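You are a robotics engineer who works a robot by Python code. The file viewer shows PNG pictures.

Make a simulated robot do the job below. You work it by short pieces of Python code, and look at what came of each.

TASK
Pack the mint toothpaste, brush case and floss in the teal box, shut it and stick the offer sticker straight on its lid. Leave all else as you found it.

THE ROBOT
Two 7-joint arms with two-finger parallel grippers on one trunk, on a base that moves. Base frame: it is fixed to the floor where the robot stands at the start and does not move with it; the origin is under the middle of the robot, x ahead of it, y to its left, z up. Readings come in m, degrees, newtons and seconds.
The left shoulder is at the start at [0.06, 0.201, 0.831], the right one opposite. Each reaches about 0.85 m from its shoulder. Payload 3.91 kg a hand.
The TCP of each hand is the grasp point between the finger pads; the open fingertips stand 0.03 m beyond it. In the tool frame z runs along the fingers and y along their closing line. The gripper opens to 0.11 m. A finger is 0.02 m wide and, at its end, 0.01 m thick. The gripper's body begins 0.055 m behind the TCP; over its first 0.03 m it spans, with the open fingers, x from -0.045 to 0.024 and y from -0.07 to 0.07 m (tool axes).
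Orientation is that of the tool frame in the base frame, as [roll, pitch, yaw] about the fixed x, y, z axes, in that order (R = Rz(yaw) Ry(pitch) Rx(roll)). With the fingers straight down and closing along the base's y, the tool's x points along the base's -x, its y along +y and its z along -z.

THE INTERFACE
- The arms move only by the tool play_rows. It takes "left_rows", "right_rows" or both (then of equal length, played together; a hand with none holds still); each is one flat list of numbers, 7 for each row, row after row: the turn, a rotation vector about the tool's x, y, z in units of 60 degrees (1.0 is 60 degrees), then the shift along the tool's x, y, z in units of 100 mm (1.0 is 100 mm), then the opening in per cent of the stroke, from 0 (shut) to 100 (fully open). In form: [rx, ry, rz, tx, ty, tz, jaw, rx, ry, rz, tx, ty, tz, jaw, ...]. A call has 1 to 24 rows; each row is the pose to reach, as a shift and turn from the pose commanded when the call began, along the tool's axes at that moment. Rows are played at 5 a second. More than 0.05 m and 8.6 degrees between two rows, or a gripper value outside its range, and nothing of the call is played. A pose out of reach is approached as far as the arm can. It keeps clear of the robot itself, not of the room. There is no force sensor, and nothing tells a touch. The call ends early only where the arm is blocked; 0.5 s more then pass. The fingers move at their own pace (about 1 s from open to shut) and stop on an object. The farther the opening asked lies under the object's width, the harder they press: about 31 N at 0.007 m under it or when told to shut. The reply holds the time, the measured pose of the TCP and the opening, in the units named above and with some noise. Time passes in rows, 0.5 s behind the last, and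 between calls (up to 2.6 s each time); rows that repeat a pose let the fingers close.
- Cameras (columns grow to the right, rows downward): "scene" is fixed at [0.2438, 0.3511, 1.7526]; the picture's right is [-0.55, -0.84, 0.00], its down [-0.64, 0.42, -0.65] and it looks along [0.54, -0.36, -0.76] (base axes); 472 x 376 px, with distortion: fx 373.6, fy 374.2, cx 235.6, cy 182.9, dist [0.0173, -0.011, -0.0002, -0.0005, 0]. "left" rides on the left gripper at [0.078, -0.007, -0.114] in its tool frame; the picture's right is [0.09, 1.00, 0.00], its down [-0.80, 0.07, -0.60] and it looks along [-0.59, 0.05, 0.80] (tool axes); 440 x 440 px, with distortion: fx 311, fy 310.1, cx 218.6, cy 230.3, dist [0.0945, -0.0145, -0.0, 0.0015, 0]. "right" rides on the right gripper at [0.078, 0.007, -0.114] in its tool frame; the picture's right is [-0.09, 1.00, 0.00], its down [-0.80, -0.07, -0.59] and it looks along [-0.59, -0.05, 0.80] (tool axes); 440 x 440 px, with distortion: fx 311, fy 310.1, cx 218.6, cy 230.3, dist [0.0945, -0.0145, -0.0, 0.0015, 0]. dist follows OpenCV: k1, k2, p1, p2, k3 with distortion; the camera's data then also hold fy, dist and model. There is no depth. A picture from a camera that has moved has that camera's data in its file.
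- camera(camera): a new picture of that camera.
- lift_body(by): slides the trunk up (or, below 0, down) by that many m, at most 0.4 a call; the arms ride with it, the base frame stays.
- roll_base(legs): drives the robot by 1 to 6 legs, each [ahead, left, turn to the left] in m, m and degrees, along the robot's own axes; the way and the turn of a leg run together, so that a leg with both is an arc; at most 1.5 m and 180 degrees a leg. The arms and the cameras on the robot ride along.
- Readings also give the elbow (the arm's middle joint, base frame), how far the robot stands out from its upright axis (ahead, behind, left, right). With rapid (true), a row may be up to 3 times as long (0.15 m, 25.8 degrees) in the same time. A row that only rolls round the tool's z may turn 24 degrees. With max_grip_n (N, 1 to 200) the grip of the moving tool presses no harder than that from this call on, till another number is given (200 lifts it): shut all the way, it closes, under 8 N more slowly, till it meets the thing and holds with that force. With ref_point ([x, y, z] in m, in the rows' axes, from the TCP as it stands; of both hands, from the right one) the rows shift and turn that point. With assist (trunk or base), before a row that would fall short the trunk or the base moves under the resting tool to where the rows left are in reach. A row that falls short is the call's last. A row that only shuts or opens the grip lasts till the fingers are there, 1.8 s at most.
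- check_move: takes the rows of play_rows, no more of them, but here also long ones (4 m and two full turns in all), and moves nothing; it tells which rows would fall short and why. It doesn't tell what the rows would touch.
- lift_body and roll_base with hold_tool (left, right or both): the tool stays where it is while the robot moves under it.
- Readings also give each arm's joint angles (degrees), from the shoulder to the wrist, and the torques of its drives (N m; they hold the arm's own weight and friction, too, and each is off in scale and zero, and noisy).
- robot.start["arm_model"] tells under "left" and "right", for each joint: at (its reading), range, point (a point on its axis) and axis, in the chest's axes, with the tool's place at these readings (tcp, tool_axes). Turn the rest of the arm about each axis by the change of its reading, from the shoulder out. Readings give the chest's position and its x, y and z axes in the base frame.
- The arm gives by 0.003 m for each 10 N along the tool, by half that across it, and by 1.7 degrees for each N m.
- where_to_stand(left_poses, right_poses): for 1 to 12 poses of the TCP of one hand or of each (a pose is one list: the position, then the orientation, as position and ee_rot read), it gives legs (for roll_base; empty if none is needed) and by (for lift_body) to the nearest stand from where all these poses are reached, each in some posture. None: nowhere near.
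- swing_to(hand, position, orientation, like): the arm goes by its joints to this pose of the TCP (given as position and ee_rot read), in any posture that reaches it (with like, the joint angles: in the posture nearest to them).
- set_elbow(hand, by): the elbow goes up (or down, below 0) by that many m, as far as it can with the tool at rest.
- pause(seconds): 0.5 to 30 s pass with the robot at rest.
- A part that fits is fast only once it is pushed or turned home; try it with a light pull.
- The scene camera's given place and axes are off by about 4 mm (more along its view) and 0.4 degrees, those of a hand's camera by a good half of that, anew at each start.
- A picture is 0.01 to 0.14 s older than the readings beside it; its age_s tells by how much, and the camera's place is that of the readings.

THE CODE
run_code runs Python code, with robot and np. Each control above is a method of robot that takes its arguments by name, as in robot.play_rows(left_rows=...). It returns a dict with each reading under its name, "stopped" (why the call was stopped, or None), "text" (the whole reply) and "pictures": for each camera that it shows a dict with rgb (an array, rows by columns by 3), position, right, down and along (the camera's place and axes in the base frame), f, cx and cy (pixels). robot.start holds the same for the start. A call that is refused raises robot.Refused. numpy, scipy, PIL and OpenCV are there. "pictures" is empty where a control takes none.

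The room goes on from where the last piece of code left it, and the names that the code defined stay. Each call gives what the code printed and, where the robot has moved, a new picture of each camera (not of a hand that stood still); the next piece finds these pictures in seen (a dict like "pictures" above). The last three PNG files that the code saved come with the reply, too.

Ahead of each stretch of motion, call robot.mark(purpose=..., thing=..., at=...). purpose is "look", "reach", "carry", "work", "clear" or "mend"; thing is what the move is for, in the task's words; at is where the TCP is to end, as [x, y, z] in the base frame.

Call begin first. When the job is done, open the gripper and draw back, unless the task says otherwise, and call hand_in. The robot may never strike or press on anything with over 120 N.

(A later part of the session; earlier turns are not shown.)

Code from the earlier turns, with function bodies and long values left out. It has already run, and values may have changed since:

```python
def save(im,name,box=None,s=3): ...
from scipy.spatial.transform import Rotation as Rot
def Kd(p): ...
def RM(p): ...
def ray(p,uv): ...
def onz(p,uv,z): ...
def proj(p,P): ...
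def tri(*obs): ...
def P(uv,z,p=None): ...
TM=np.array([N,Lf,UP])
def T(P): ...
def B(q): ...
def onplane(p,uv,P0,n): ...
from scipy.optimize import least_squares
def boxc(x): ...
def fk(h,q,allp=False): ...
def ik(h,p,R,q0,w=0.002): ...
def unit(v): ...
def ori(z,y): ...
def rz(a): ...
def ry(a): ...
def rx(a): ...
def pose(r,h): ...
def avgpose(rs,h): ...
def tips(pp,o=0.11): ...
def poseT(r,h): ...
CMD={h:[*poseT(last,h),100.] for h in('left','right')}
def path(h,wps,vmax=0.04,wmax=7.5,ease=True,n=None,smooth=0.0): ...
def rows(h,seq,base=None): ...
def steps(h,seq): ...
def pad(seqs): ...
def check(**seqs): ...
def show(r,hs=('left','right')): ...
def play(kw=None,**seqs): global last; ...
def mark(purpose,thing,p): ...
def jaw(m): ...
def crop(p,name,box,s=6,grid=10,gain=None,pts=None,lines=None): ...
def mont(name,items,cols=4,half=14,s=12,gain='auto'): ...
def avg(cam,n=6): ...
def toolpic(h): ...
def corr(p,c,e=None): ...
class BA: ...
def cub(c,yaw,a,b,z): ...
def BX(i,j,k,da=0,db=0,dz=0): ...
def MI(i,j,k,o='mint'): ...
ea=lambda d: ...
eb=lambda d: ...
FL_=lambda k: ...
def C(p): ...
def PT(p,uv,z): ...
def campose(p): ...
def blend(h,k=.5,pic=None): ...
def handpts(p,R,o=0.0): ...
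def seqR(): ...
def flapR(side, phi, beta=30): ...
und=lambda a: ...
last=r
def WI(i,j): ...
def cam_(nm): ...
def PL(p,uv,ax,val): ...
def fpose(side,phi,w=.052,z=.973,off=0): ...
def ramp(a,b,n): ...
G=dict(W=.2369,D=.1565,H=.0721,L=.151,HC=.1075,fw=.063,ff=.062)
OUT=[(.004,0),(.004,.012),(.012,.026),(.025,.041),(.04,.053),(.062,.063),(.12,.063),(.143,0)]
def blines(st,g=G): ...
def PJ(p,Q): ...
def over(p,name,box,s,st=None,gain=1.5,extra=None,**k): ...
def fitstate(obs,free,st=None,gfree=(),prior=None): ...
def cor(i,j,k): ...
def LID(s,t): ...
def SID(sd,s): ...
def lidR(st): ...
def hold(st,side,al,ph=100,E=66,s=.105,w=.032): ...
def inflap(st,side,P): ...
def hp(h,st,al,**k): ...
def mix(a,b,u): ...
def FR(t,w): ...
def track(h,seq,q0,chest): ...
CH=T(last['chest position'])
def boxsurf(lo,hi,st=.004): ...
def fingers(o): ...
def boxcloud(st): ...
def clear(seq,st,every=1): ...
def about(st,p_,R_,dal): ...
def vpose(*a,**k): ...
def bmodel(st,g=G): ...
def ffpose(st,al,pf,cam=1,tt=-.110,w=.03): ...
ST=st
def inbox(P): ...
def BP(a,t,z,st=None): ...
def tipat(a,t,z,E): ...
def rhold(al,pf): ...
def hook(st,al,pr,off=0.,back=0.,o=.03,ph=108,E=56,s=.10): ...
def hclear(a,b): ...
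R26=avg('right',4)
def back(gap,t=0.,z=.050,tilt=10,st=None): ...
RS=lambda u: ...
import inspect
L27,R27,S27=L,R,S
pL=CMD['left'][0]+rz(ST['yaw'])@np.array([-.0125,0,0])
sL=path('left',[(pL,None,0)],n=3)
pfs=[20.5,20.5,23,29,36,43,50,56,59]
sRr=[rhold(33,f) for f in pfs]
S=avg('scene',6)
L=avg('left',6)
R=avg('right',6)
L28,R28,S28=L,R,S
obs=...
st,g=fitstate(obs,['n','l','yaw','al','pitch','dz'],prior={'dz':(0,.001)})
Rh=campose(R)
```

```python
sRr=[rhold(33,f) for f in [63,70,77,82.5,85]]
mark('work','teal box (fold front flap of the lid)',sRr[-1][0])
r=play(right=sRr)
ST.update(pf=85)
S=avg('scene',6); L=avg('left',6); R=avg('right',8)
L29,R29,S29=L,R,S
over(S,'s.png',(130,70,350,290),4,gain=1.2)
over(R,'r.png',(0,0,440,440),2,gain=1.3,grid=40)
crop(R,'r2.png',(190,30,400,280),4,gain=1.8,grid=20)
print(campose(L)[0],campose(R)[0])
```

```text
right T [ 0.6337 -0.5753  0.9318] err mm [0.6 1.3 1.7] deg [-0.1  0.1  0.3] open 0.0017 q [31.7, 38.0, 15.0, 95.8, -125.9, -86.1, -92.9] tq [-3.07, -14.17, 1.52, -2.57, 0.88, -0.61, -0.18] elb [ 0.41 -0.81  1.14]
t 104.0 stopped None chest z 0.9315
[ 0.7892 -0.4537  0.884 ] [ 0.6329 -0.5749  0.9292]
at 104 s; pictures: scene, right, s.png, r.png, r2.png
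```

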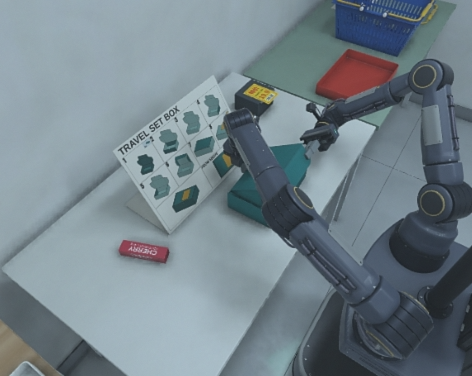

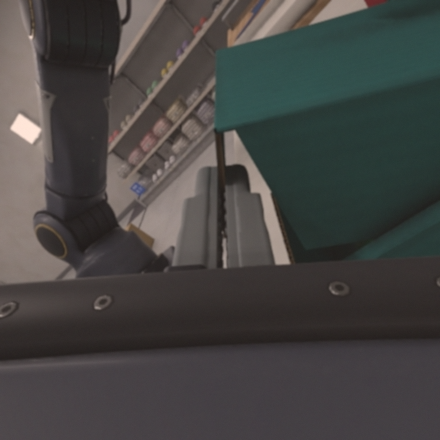

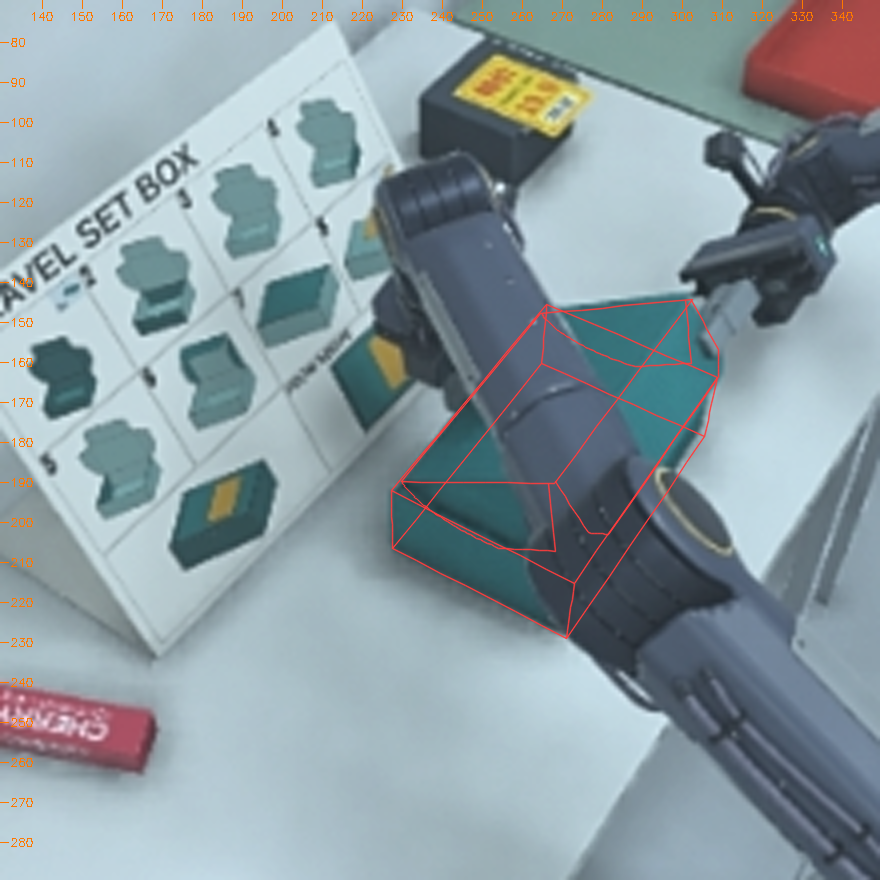

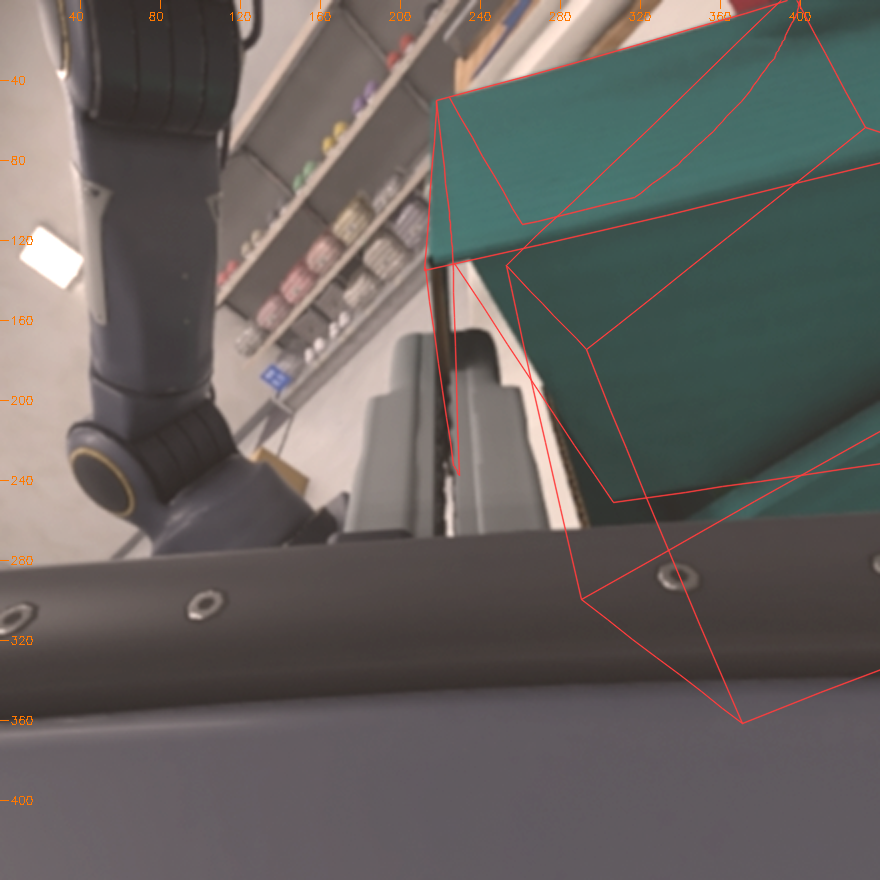

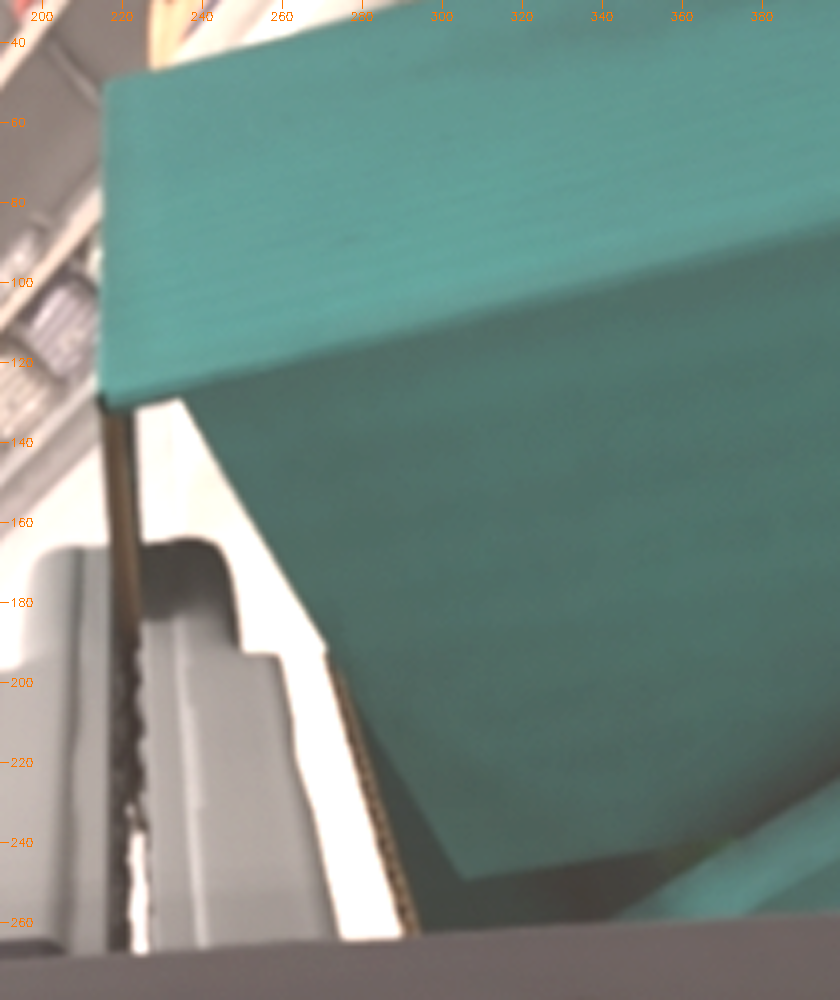

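```python
def toolcam(p):
    P,Rt=campose(p); c=C(p); o=T(c['position']); return P,Rt,c,o
def toolray(p,uv):
    P,Rt,c,o=toolcam(p); d=TM@ray(c,uv); return Rt.T@(o-P),Rt.T@d
def toolx(p,uv,ax,val):
    o,d=toolray(p,uv); return o+d*(val-o[ax])/d[ax]
for nm,uv in dict(tipL=(225,165),tipR=(245,166),thin=(250,192),thick=(259.5,193),flapend=(220.5,185),flapend2=(224,184),flapend1=(217.5,186),outthin=(195,195),thick2=(263,215),thick3=(275,263)).items(): print(nm,(toolx(R29,uv,0,.0098)*1000).round(1))
# crease in tool frame and the rest: fit with R27,R28,R29
crop(R27,'r.png',(200,0,440,200),4,gain=1.8,grid=20)
crop(R26,'r2.png',(200,0,440,200),4,gain=1.8,grid=20)
```

```text
tipL [ 9.8  1.9 29.3]
tipR [ 9.8 11.4 26.3]
thin [ 9.8 11.9  1.4]
thick [ 9.8 15.6 -0. ]
flapend [ 9.8 -0.3  9.4]
flapend2 [ 9.8  1.3 10.1]
flapend1 [ 9.8 -1.6  8.7]
outthin [  9.8 -11.    2.4]
thick2 [  9.8  15.2 -16.1]
thick3 [  9.8  15.9 -42. ]
at 104 s; pictures: r.png, r2.png
```

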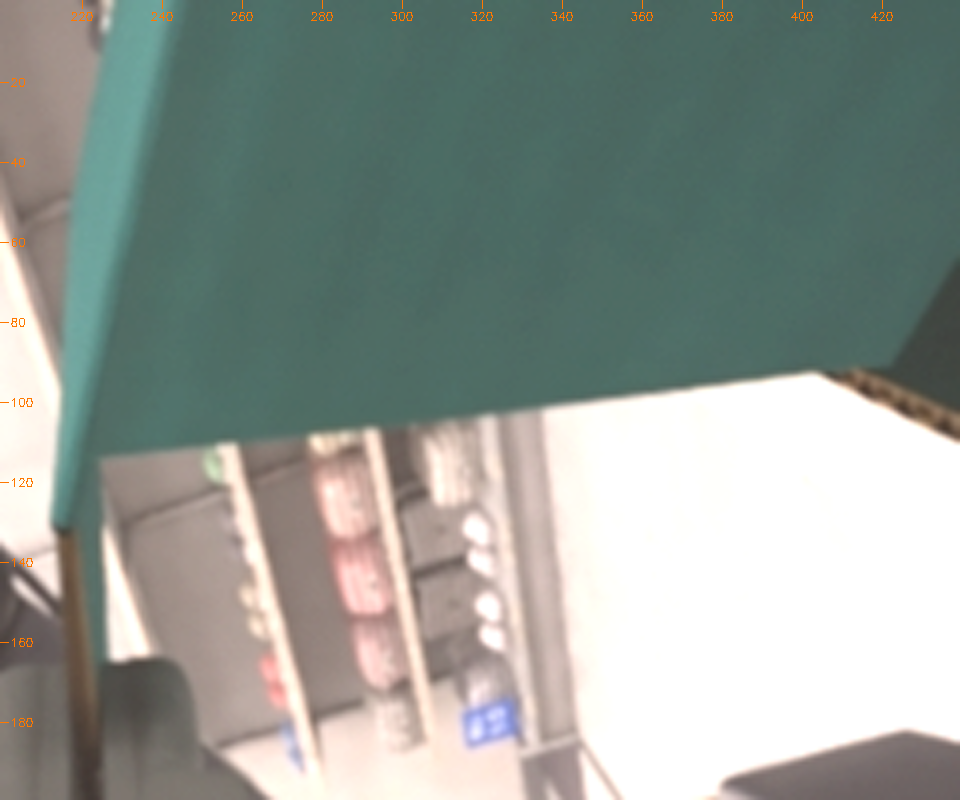

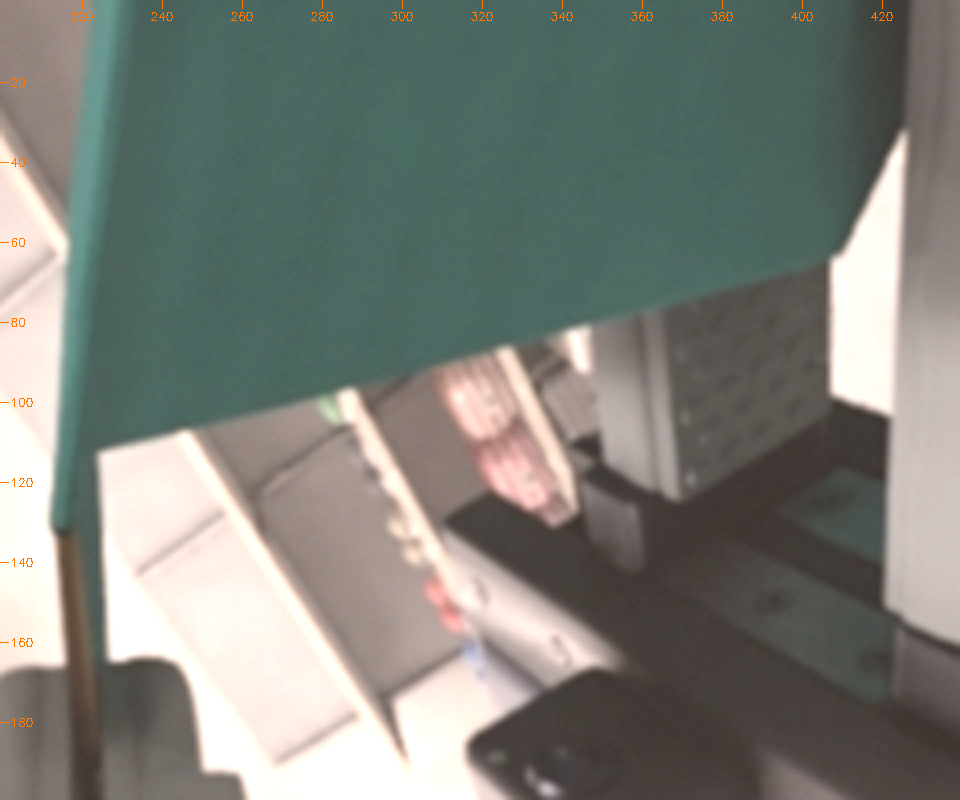

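```python
def tproj(p,X):
    P,Rt,c,o=toolcam(p); return PJ(p,np.atleast_2d(P+Rt@X))[0]
def lidT(x,pf,s,t,w):
    # s: distance back from the front crease, t: from the right side crease to the left, w: inwards
    xc,yc,zs=x[:3]; a=np.radians(pf); eb=np.array([np.cos(a),np.sin(a),0]); ew=np.array([-np.sin(a),np.cos(a),0])
    Rr=Rot.from_rotvec(np.radians([x[3],0,0])).as_matrix()@Rot.from_rotvec(np.radians([0,x[4],0])).as_matrix()
    return np.array([xc,yc,zs])+Rr@(eb*s+ew*w+np.array([0,0,t]))
def pline(p,uv,A,Bq):
    o,d=toolray(p,uv); n=unit(np.cross(A-o,Bq-o)); return d@n*311
def res(x):
    g0,g1,fw,pr=x[5:9]; f27,f28,f29=x[9:12]; out=[]; c,s_=np.cos(np.radians(pr)),np.sin(np.radians(pr)); h=.00115
    tip=lambda f:lidT(x,f,g1,-fw*c-h,fw*s_); root=lambda f:lidT(x,f,g0,-h,0.001)
    for p,f,uv in((R27,f27,(422.5,91.5)),(R28,f28,(363.5,205.5)),(R29,f29,(305.5,249))): out+=list(tproj(p,tip(f))-uv)
    for p,f,uv in((R28,f28,(233,122.5)),(R29,f29,(234.5,129))): out+=list(tproj(p,root(f))-uv)
    for p,f,uv in((R27,f27,(226,113.7)),(R27,f27,(340,100.3)),(R28,f28,(300,165.5)),(R29,f29,(260,172))): out.append(pline(p,uv,root(f),tip(f)))
    for p,f,uv in((R28,f28,(216.5,50.5)),(R29,f29,(216.3,50))): out+=list(tproj(p,lidT(x,f,0,.213,-h))-uv)
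    for p,f,uv in((R28,f28,(214.5,129)),(R29,f29,(215,128))): out+=list((tproj(p,lidT(x,f,0,0,-h))-uv)*.7)
    for p,f,uv in((R28,f28,(271,0)),(R29,f29,(295,30))): out.append(pline(p,uv,lidT(x,f,0,.213,-h),lidT(x,f,.1,.213,-h)))
    for p,f,uv in((R28,f28,(372,0)),(R29,f29,(400,86.5))): out.append(.4*pline(p,uv,lidT(x,f,0,-h*.7,-h*.7),lidT(x,f,.1,-h*.7,-h*.7)))
    out+=[(fw-.062)/.001,(pr-87)/1.5,x[1]/.0005]
    return np.array(out)
x0=[.033,0,.005,0,0,.007,.031,.062,87,20,58,84]
rr=least_squares(res,x0,x_scale='jac'); X=rr.x; print(X.round(4),rr.fun.round(1))
print(np.sqrt(np.diag(np.linalg.inv(rr.jac.T@rr.jac))).round(4))
for pf in (85,95,100,102,104,106):
    g0,g1,fw,pr=X[5:9]; A=lidT(X,pf,g0,0,0); Bq=lidT(X,pf,g1,-fw*np.cos(np.radians(pr)),fw); u=(A[0]-.0098)/(A[0]-Bq[0]); print(pf,((A+u*(Bq-A))*1000).round(1))
```

```text
[ 0.0345  0.0002  0.0062  0.368  -0.4704  0.0069  0.0298  0.0622 87.4365 19.9786 57.3609 83.3135] [-0.3 -0.3 -0.   0.   0.5  0.3 -0.4 -0.6  0.3  1.2  0.4 -0.6 -0.1 -0.5 -0.2  0.   0.5  0.2 -0.2 -0.8  0.4 -0.5  0.5  0.2 -0.5 -0.1  0.2  0.3  0.4]
[0.0009 0.0003 0.0025 0.1804 0.2052 0.0003 0.001  0.001  1.2507 0.7281 0.6247 0.59  ]
85 [ 9.8 19.   5. ]
95 [ 9.8 13.6  5. ]
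100 [ 9.8 11.2  5.1]
102 [ 9.8 10.3  5.1]
104 [9.8 9.4 5.1]
106 [9.8 8.5 5.1]
at 104 s; pictures: none, as the robot has not moved
```

```python
def edge_rows(p,rows_,xr,thr=None):
    g=p['rgb'].astype(float).mean(2); out=[]
    for y in rows_:
        a,b=xr(y); v=g[y,a:b]; hi=v[:3].mean(); lo=v.min(); m=(hi+lo)/2; i=np.argmax(v<m); out.append((a+i-1+(v[i-1]-m)/(v[i-1]-v[i]),y))
    return np.array(out)
e29=edge_rows(R29,range(200,262,6),lambda y:(int(271+(y-192)*.27)-5,int(271+(y-192)*.27)+6))
e28=edge_rows(R28,range(194,254,6),lambda y:(int(334+(y-186)*.63)-7,int(334+(y-186)*.63)+7))
print(e29.round(1).tolist(),e28.round(1).tolist())
Lh=.151
def wallT(pf,al,Dw,t): 
    a=np.radians(al); return lidT(X,pf,Lh-Dw*np.cos(a),t,Dw*np.sin(a))
def res2(y):
    Dw,a27,a28,a29=y; o=[]
    for e,p,f,a in((e29,R29,X[11],a29),(e28,R28,X[10],a28),([(404,92.3),(439,109.3)],R27,X[9],a27)):
        o+=[pline(p,uv,wallT(f,a,Dw,0),wallT(f,a,Dw,.1))*.5 for uv in e]
    return np.array(o+[(a28-a29)/.2,(a27-a28)/.5])
r2=least_squares(res2,[.155,33,33,33]); print(r2.x,r2.fun.round(1),np.sqrt(np.diag(np.linalg.inv(r2.jac.T@r2.jac))))
for t in(-.012,0,.03,.06,.09,.12,.2): print(t,tproj(R29,wallT(X[11],r2.x[3],r2.x[0],t)).round(1),tproj(R28,wallT(X[10],r2.x[2],r2.x[0],t)).round(1))
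for pf in(98,99,100,101,102,103,104):
    a=np.radians(pf); tp=np.array([Lh+.062*np.cos(a)+.00115*np.sin(a),.062*np.sin(a)-.00115*np.cos(a)]); print(pf,'clear mm',round((r2.x[0]-.0023-np.hypot(*tp))*1000,1),'entry alpha',round(np.degrees(np.arctan2(tp[1],tp[0])),1))
```

```text
[[272.0, 200.0], [273.8, 206.0], [275.5, 212.0], [277.2, 218.0], [278.9, 224.0], [280.6, 230.0], [282.3, 236.0], [283.7, 242.0], [285.6, 248.0], [287.5, 254.0], [289.0, 260.0]] [[337.6, 194.0], [341.5, 200.0], [345.2, 206.0], [348.9, 212.0], [352.8, 218.0], [356.9, 224.0], [360.4, 230.0], [364.5, 236.0], [368.8, 242.0], [372.4, 248.0]]
[ 0.1532 33.9314 33.8324 33.8442] [-0.   0.   0.   0.1  0.1  0.1  0.1 -0.1  0.   0.1  0.  -0.   0.  -0.1 -0.1 -0.1 -0.  -0.1 -0.1  0.  -0.1  0.2  0.1 -0.1  0.2] [0.002  1.0474 1.2034 1.2891]
-0.012 [299.7 297.3] [379.1 257.9]
0 [294.7 279.8] [368. 241.]
0.03 [284.5 244.1] [346.3 207.5]
0.06 [276.8 216.8] [330.2 182.3]
0.09 [270.7 195. ] [317.9 162.6]
0.12 [265.8 177.3] [308.  146.8]
0.2 [256.4 142.6] [289.4 116.4]
98 clear mm -5.3 entry alpha 23.2
99 clear mm -4.3 entry alpha 23.3
100 clear mm -3.2 entry alpha 23.4
101 clear mm -2.2 entry alpha 23.5
102 clear mm -1.1 entry alpha 23.6
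103 clear mm -0.1 entry alpha 23.7
104 clear mm 1.0 entry alpha 23.8
at 104 s; pictures: none, as the robot has not moved
```

```python
G['g0']=.0069
sRr=[rhold(33,f) for f in [90,95,96,90,82,74,66,59,54]]
sRr+= [(rhold(33,53)[0],rhold(33,53)[1],jaw(.014))]*2
mark('work','teal box (crease front flap of the lid)',sRr[-1][0])
r=play(right=sRr)
ST.update(pf=52,al=33.8)
S=avg('scene',6); L=avg('left',6); R=avg('right',8)
L30,R30,S30=L,R,S
over(S,'s.png',(130,70,350,290),4,gain=1.2)
over(R,'r.png',(0,0,440,440),2,gain=1.3,grid=40)
crop(R,'r2.png',(170,0,440,280),3,gain=1.8,grid=20)
print(campose(L)[0],campose(R)[0])
```

```text
right T [ 0.624  -0.5754  0.9454] err mm [1.4 1.5 0.5] deg [-0.1  0.3  0.1] open 0.0139 q [28.5, 34.3, 10.3, 98.3, -123.3, -88.2, -61.7] tq [-2.93, -13.66, 1.09, -2.16, 0.61, -0.8, -0.08] elb [ 0.41 -0.8   1.16]
t 106.6 stopped None chest z 0.9315
[ 0.7891 -0.4535  0.884 ] [ 0.622  -0.5756  0.9444]
at 107 s; pictures: scene, right, s.png, r.png, r2.png
```

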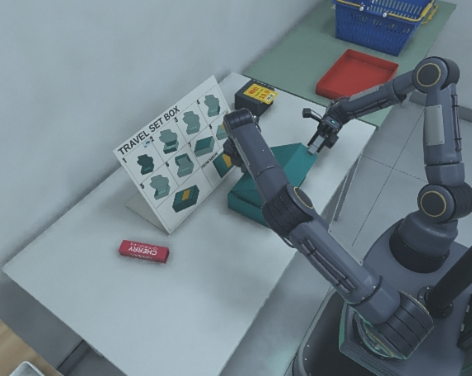

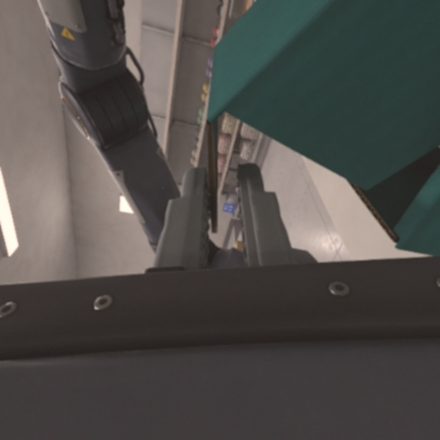

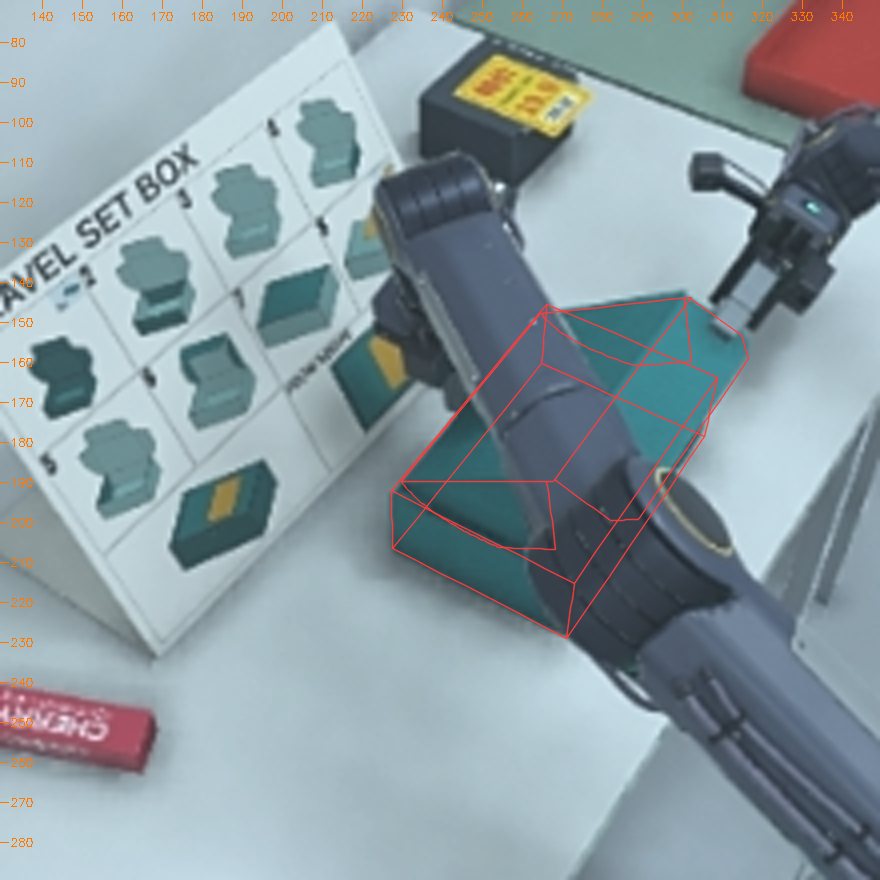

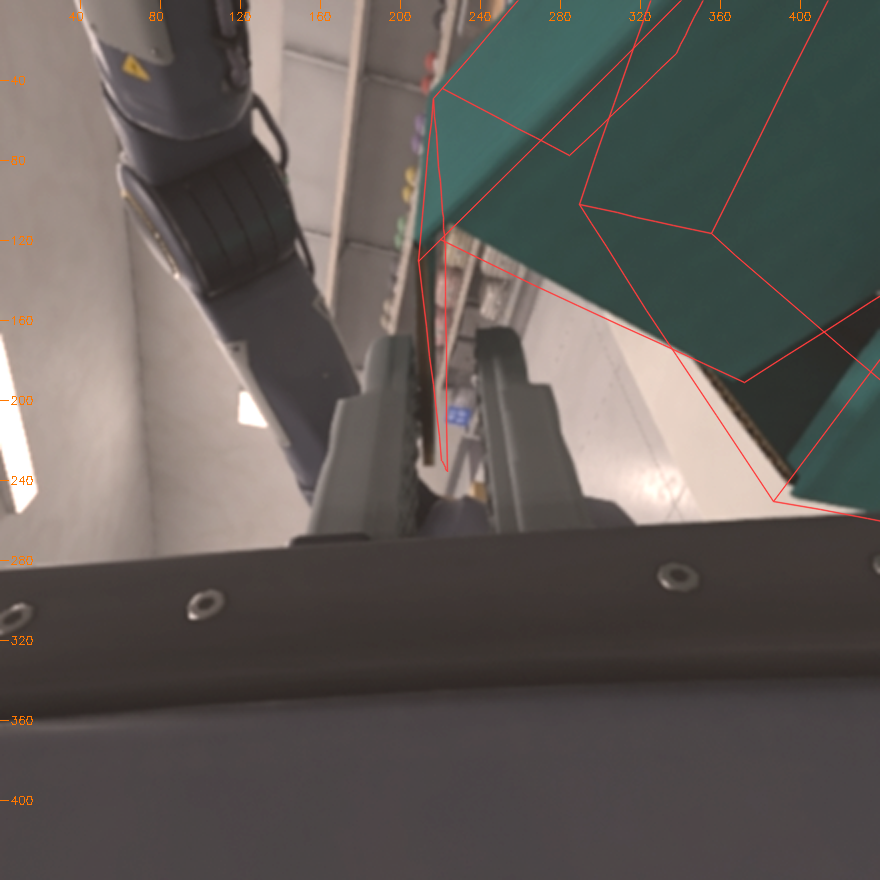

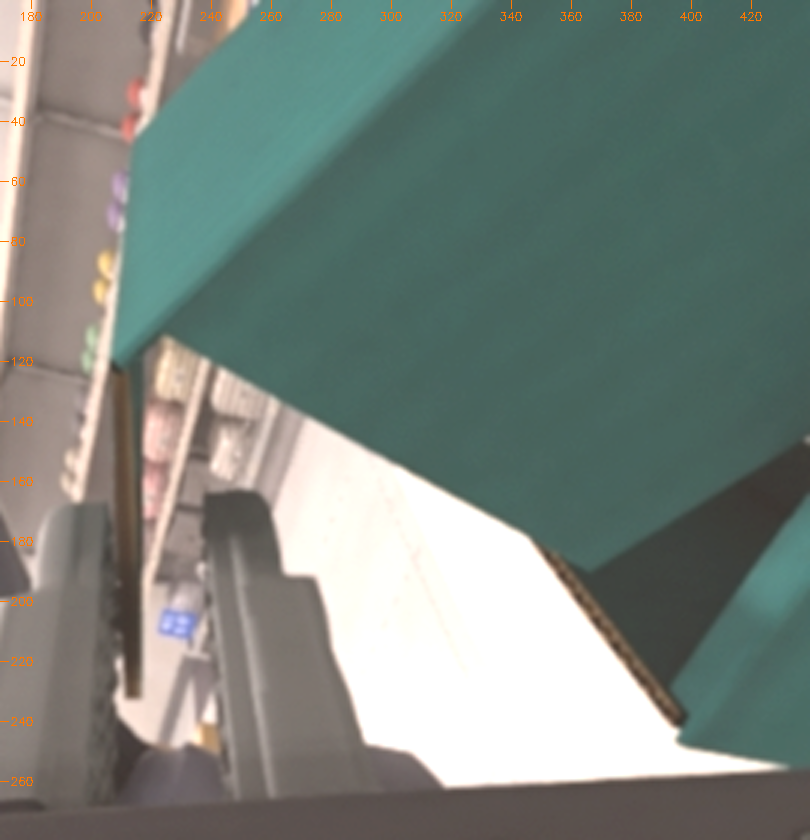

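```python
OUT[-1]=(G['L']-.0069,0); OUT[-2]=(G['L']-.0298,.062)
obs=[(R,(396,246),cor(0,-1,1)),(R,(345,178.5),cor(0,-1,1),cor(0,1,1)),(R,(430,255),cor(0,-1,1),cor(0,-1,0)),(R,(367,190),SID(-1,OUT[-2][0])),(R,(209.5,121),LID(1,-1)),(R,(215,46.5),LID(1,1)),
(R,(214,231),FR(-.09,None),FR(.09,None)),(R,(213.5,215),FR(-.102,0),FR(-.102,.04)),
(S,(227.5,192.5),cor(1,1,1)),(S,(227.5,206),cor(1,1,0)),(S,(265,226),cor(1,1,0),cor(0,1,0)),(S,(300.5,142.5),LID(1,-1)),(L,(270,0),LID(0,1),LID(0,-1))]
st,g=fitstate(obs,['n','l','yaw','al','pf'])
print((toolx(R,(214,231),0,.0345-.062+.004)*1000).round(1),(toolx(R,(211,180),0,.0098)*1000).round(1),(toolx(R,(206,180),0,.0098)*1000).round(1))
over(R,'r.png',(170,0,440,280),3,st=st,gain=1.6,grid=20)
over(L,'l.png',(0,0,440,440),2,st=st,gain=1.3,grid=40)
over(S,'s.png',(215,130,325,240),8,st=st,gain=1.4,grid=10)
```

```text
{'n': 0.6235, 'l': -0.4659, 'yaw': 1.9527, 'al': 34.5187, 'pl': 87.192, 'pr': 87.0, 'pf': 49.3726, 'pitch': 0.0, 'roll': 0.0, 'dz': 0.0} {} res [-2.3  1.   1.1 -0.   1.7 -1.3 -1.7 -0.  -0.2  0.2 -0.4 -0.5 -0.4 -0.4  0.2  0.8  0.7  1.4  0.4  1.7]
[-23.5  -6.5  21.3] [ 9.8 -4.5 14.8] [ 9.8 -6.8 15.2]
at 107 s; pictures: r.png, l.png, s.png
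```

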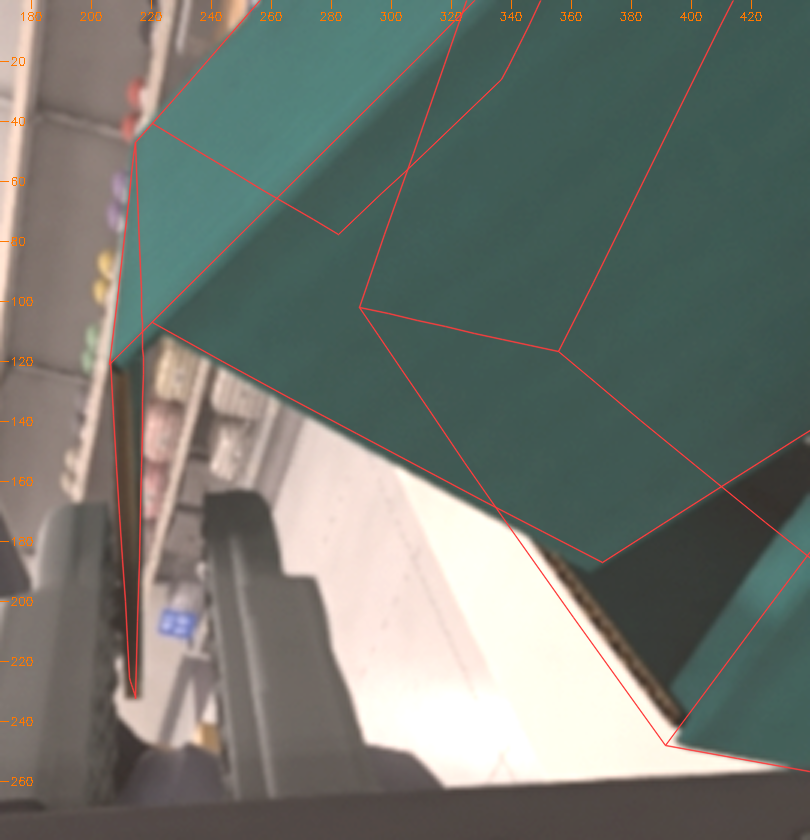

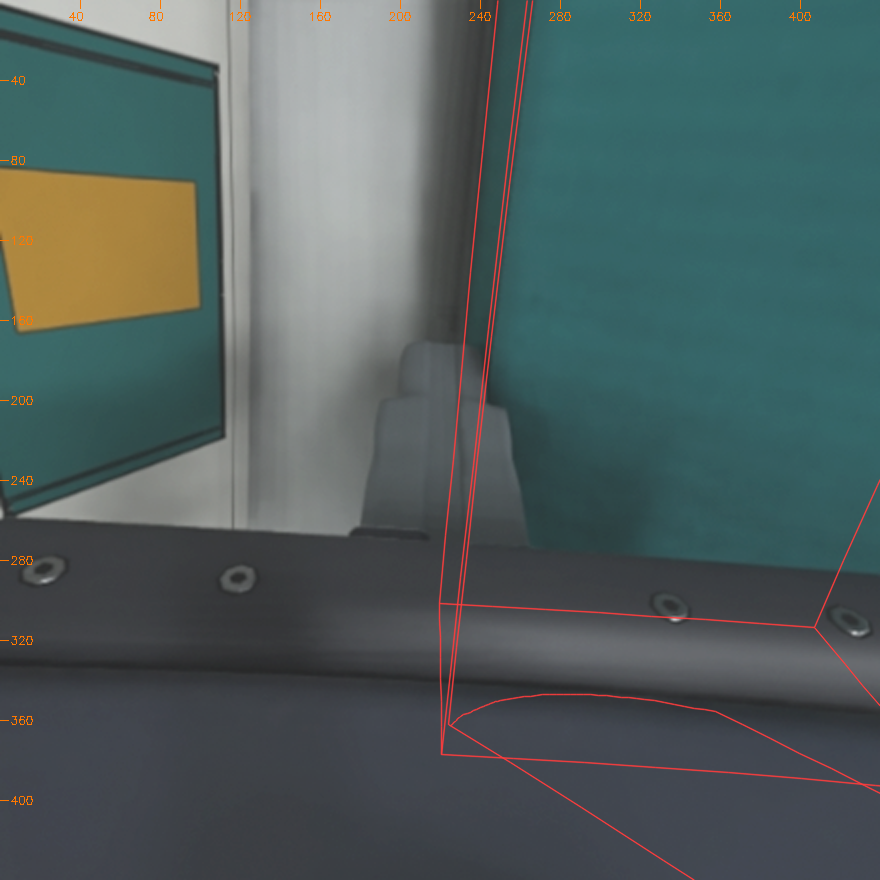

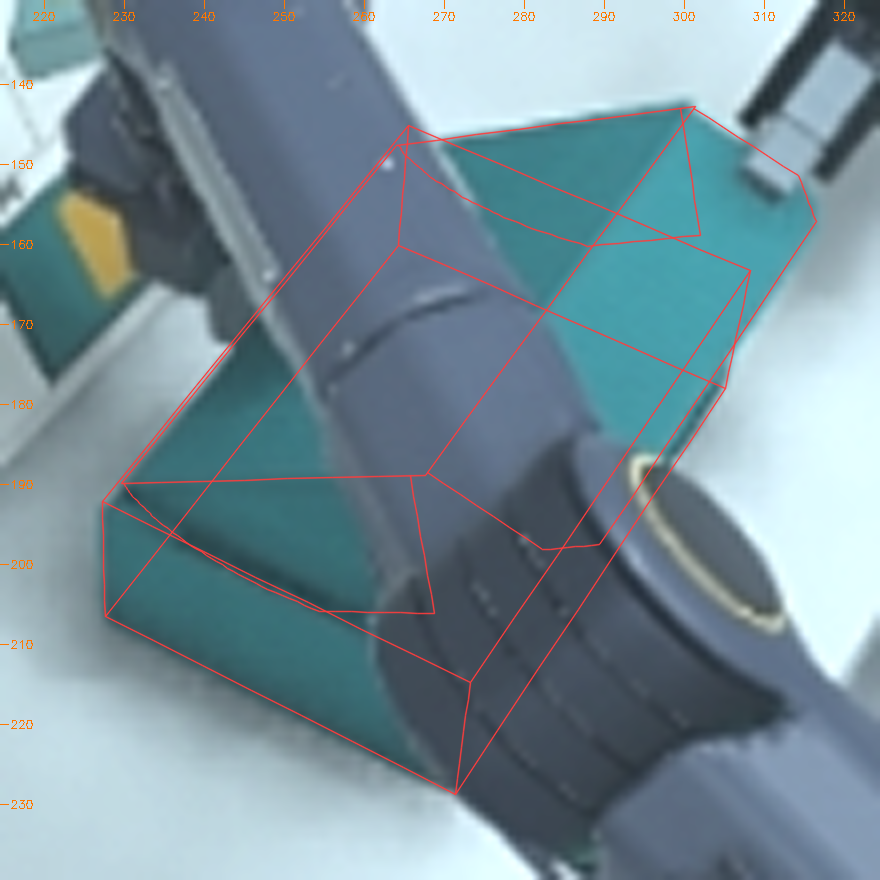

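```python
ST.update(st); p0,R0,_=CMD['right']
p1=p0+R0@np.array([.002,-.007,-.008])
sRr=path('right',[(p1,R0,jaw(.042))],n=4)
clear(sRr,ST)
mark('clear','teal box (front flap)',p1)
r=play(right=sRr)
S=avg('scene',6); R=avg('right',8)
R31,S31=R,S
over(S,'s.png',(215,130,325,240),8,gain=1.2)
over(R,'r.png',(0,0,440,440),2,gain=1.3,grid=40)
```

```text
0 [ 0.623 -0.579  0.946] fing {'walls': [45, 80], 'lid': [30, 29], 'side': [17, 34], 'front': [13, 6]} body {'walls': 48, 'lid': 63, 'side': 57, 'front': 65} table 69
1 [ 0.623 -0.582  0.949] fing {'walls': [43, 88], 'lid': [31, 32], 'side': [15, 38], 'front': [15, 14]} body {'walls': 51, 'lid': 65, 'side': 60, 'front': 68} table 72
2 [ 0.623 -0.584  0.951] fing {'walls': [41, 94], 'lid': [31, 35], 'side': [15, 41], 'front': [17, 20]} body {'walls': 54, 'lid': 68, 'side': 63, 'front': 70} table 74
3 [ 0.622 -0.585  0.952] fing {'walls': [40, 97], 'lid': [31, 37], 'side': [15, 43], 'front': [18, 23]} body {'walls': 55, 'lid': 69, 'side': 64, 'front': 71} table 75
right T [ 0.6232 -0.5842  0.9535] err mm [0.7 0.7 1.4] deg [-0.5  0.1  0.1] open 0.0418 q [28.9, 33.3, 10.1, 97.4, -123.7, -89.4, -60.5] tq [-3.34, -13.28, 1.21, -1.99, 0.79, -0.8, -0.05] elb [ 0.4  -0.79  1.17]
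t 108.4 stopped None chest z 0.9315
at 108 s; pictures: scene, right, s.png, r.png
```

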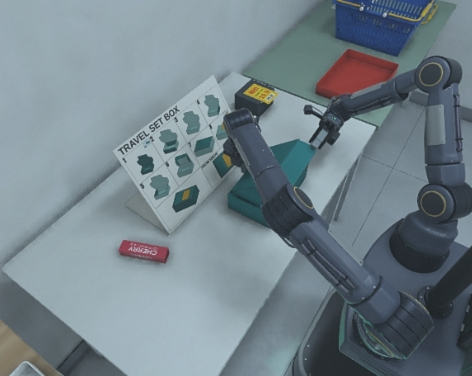

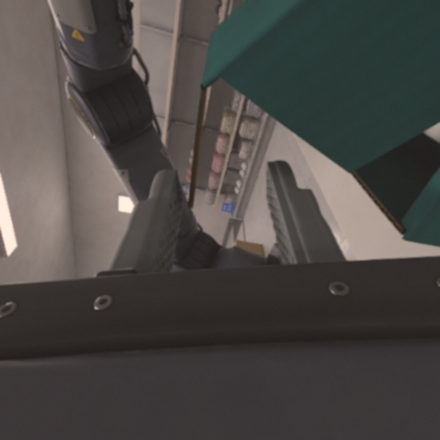

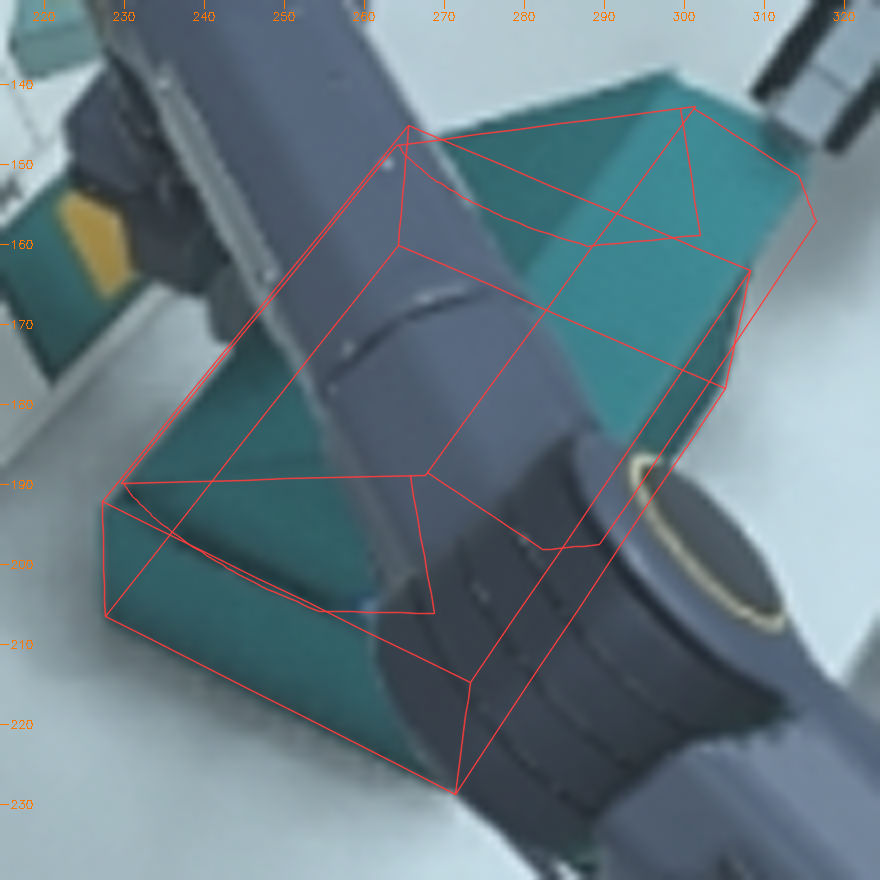

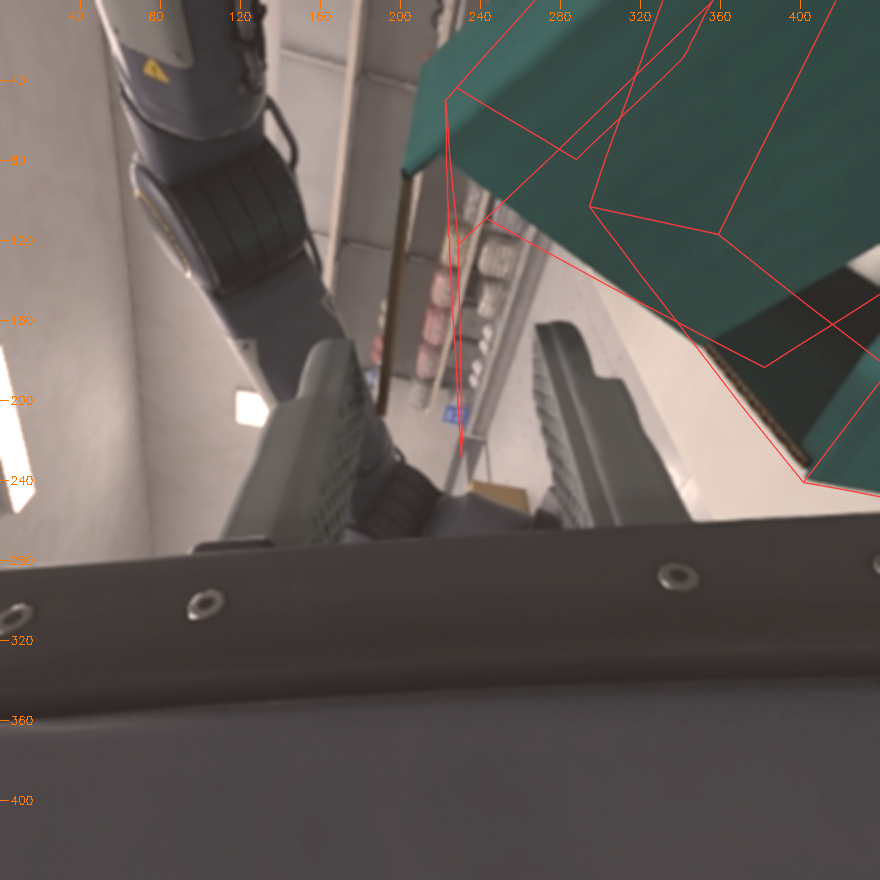

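```python
crop(R,'r.png',(130,60,250,240),6,gain=2.2,grid=10)
obs=[(R,(402,238),cor(0,-1,1)),(R,(354,172),SID(-1,OUT[-2][0])),(R,(203.5,86.5),LID(1,-1)),(R,(211,32.5),LID(1,1)),
(R,(190.5,206),FR(-.09,None),FR(.09,None)),(R,(195,170),FR(-.102,0),FR(-.102,.04)),
(S,(227.5,192.5),cor(1,1,1)),(S,(227.5,206),cor(1,1,0)),(S,(265,226),cor(1,1,0),cor(0,1,0)),(S,(298,138.5),LID(1,-1)),(L,(270,0),LID(0,1),LID(0,-1))]
st,g=fitstate(obs,['n','l','yaw','al','pf'])
P,Rt=campose(R); m=bmodel(st)
for w in(0,.03,.04,.045,.05,.055,.062): print(w,((m[3](-.102,w)-P)@Rt*1000).round(1))
clear([(P,Rt,jaw(.0418))],st)
```

```text
{'n': 0.6238, 'l': -0.4653, 'yaw': 1.9443, 'al': 40.3436, 'pl': 87.192, 'pr': 87.0, 'pf': 44.8942, 'pitch': 0.0, 'roll': 0.0, 'dz': 0.0} {} res [-0.5  0.8 -0.3 -0.5 -0.6  0.3  0.1  0.4 -0.2 -0.4 -0.6 -0.3 -0.   1.   0.4  1.6  0.4  1.9]
0 [48.4 -3.7 16.2]
0.03 [ 19.2 -10.5  15.8]
0.04 [  9.5 -12.7  15.7]
0.045 [  4.6 -13.9  15.7]
0.05 [ -0.3 -15.   15.6]
0.055 [ -5.1 -16.1  15.5]
0.062 [-11.9 -17.7  15.5]
0 [ 0.623 -0.583  0.953] fing {'walls': [41, 98], 'lid': [46, 42], 'side': [14, 47], 'front': [33, 4]} body {'walls': 55, 'lid': 71, 'side': 63, 'front': 70} table 76
at 108 s; pictures: r.png
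```

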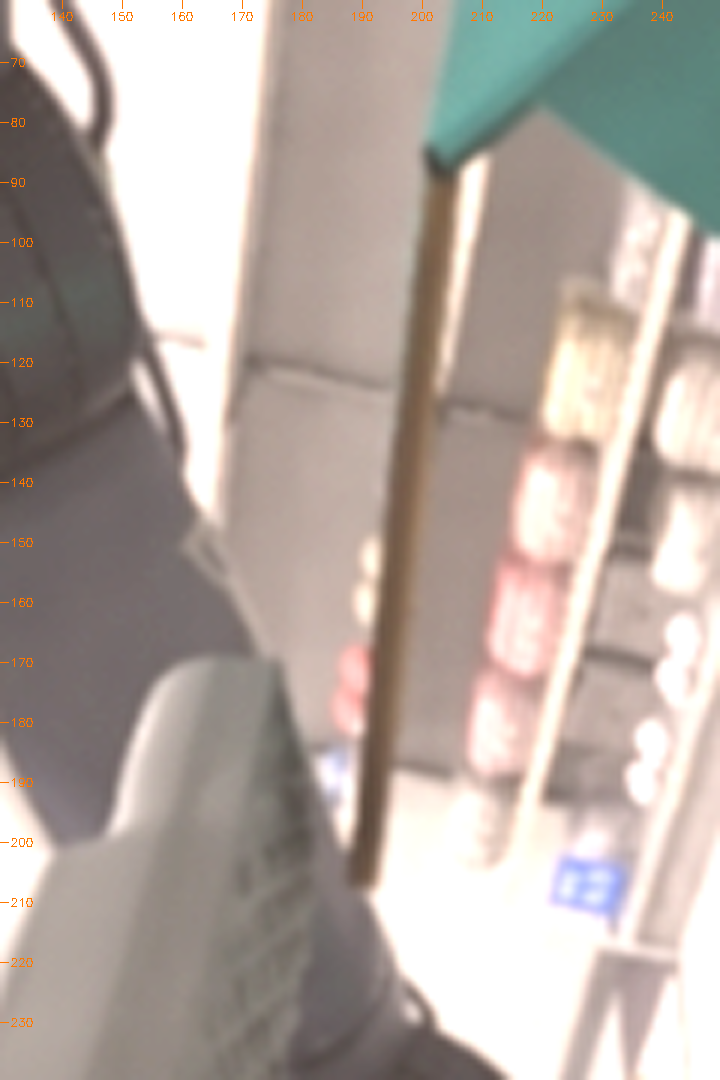

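```python
ST.update(st)
d=np.abs(seen['right']['rgb'].astype(float)-R31['rgb']).mean(2); print('change since',d[70:210,185:215].mean(),d[300:,:].mean())
for al,pf in[(40.3,45),(38,55),(36,65),(34,75),(32,85),(31,95),(30,102),(29,107),(24,107),(18,105),(15,103)]:
    try:
        p_,R_,E=vpose(ST,al,pf,t=.004); print(al,pf,'E',round(E,1),p_.round(4),R_[:,0].round(2))
    except Exception as e: print(al,pf,e)
print(Rot.from_matrix(CMD['right'][1].T@vpose(ST,40.3,45,t=.004,E=62)[1]).magnitude()*57.3)
print(last['left_elbow'],T(np.array(last['left_elbow'])))
a,b,pts,ax=fk('left',last['left_joint angles'],True); print((pts+CH).round(3))
```

```text
change since 1.1957142857142857 0.8817099567099567
40.3 45 E 89.3 [ 0.6476 -0.4604  0.9998] [ 0.03 -1.    0.  ]
38 55 E 78.7 [ 0.6391 -0.4607  0.9905] [ 0.03 -1.    0.  ]
36 65 E 68.8 [ 0.6327 -0.4609  0.9811] [ 0.03 -1.    0.  ]
34 75 E 60.1 [ 0.6285 -0.4611  0.9712] [ 0.03 -1.    0.  ]
32 85 E 53.6 [ 0.6269 -0.4611  0.9615] [ 0.03 -1.    0.  ]
31 95 E 51.8 [ 0.6302 -0.461   0.9553] [ 0.03 -1.    0.  ]
30 102 E 52.6 [ 0.6342 -0.4609  0.9509] [ 0.03 -1.    0.  ]
29 107 E 54.0 [ 0.6375 -0.4608  0.9475] [ 0.03 -1.    0.  ]
24 107 E 49.0 [ 0.6316 -0.461   0.9349] [ 0.03 -1.    0.  ]
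18 105 E 42.0 [ 0.624  -0.4612  0.9191] [ 0.03 -1.    0.  ]
15 103 E 38.1 [ 0.62   -0.4614  0.9108] [ 0.03 -1.    0.  ]
113.78322196244387
[0.5799, -0.0034, 1.0913] [ 0.5329 -0.2288  1.0913]
[[ 0.235 -0.265  0.781]
 [ 0.235 -0.21   0.932]
 [ 0.324 -0.216  0.98 ]
 [ 0.533 -0.231  1.091]
 [ 0.614 -0.29   1.089]
 [ 0.785 -0.414  1.086]
 [ 0.786 -0.427  1.017]]
at 108 s; pictures: none, as the robot has not moved
```

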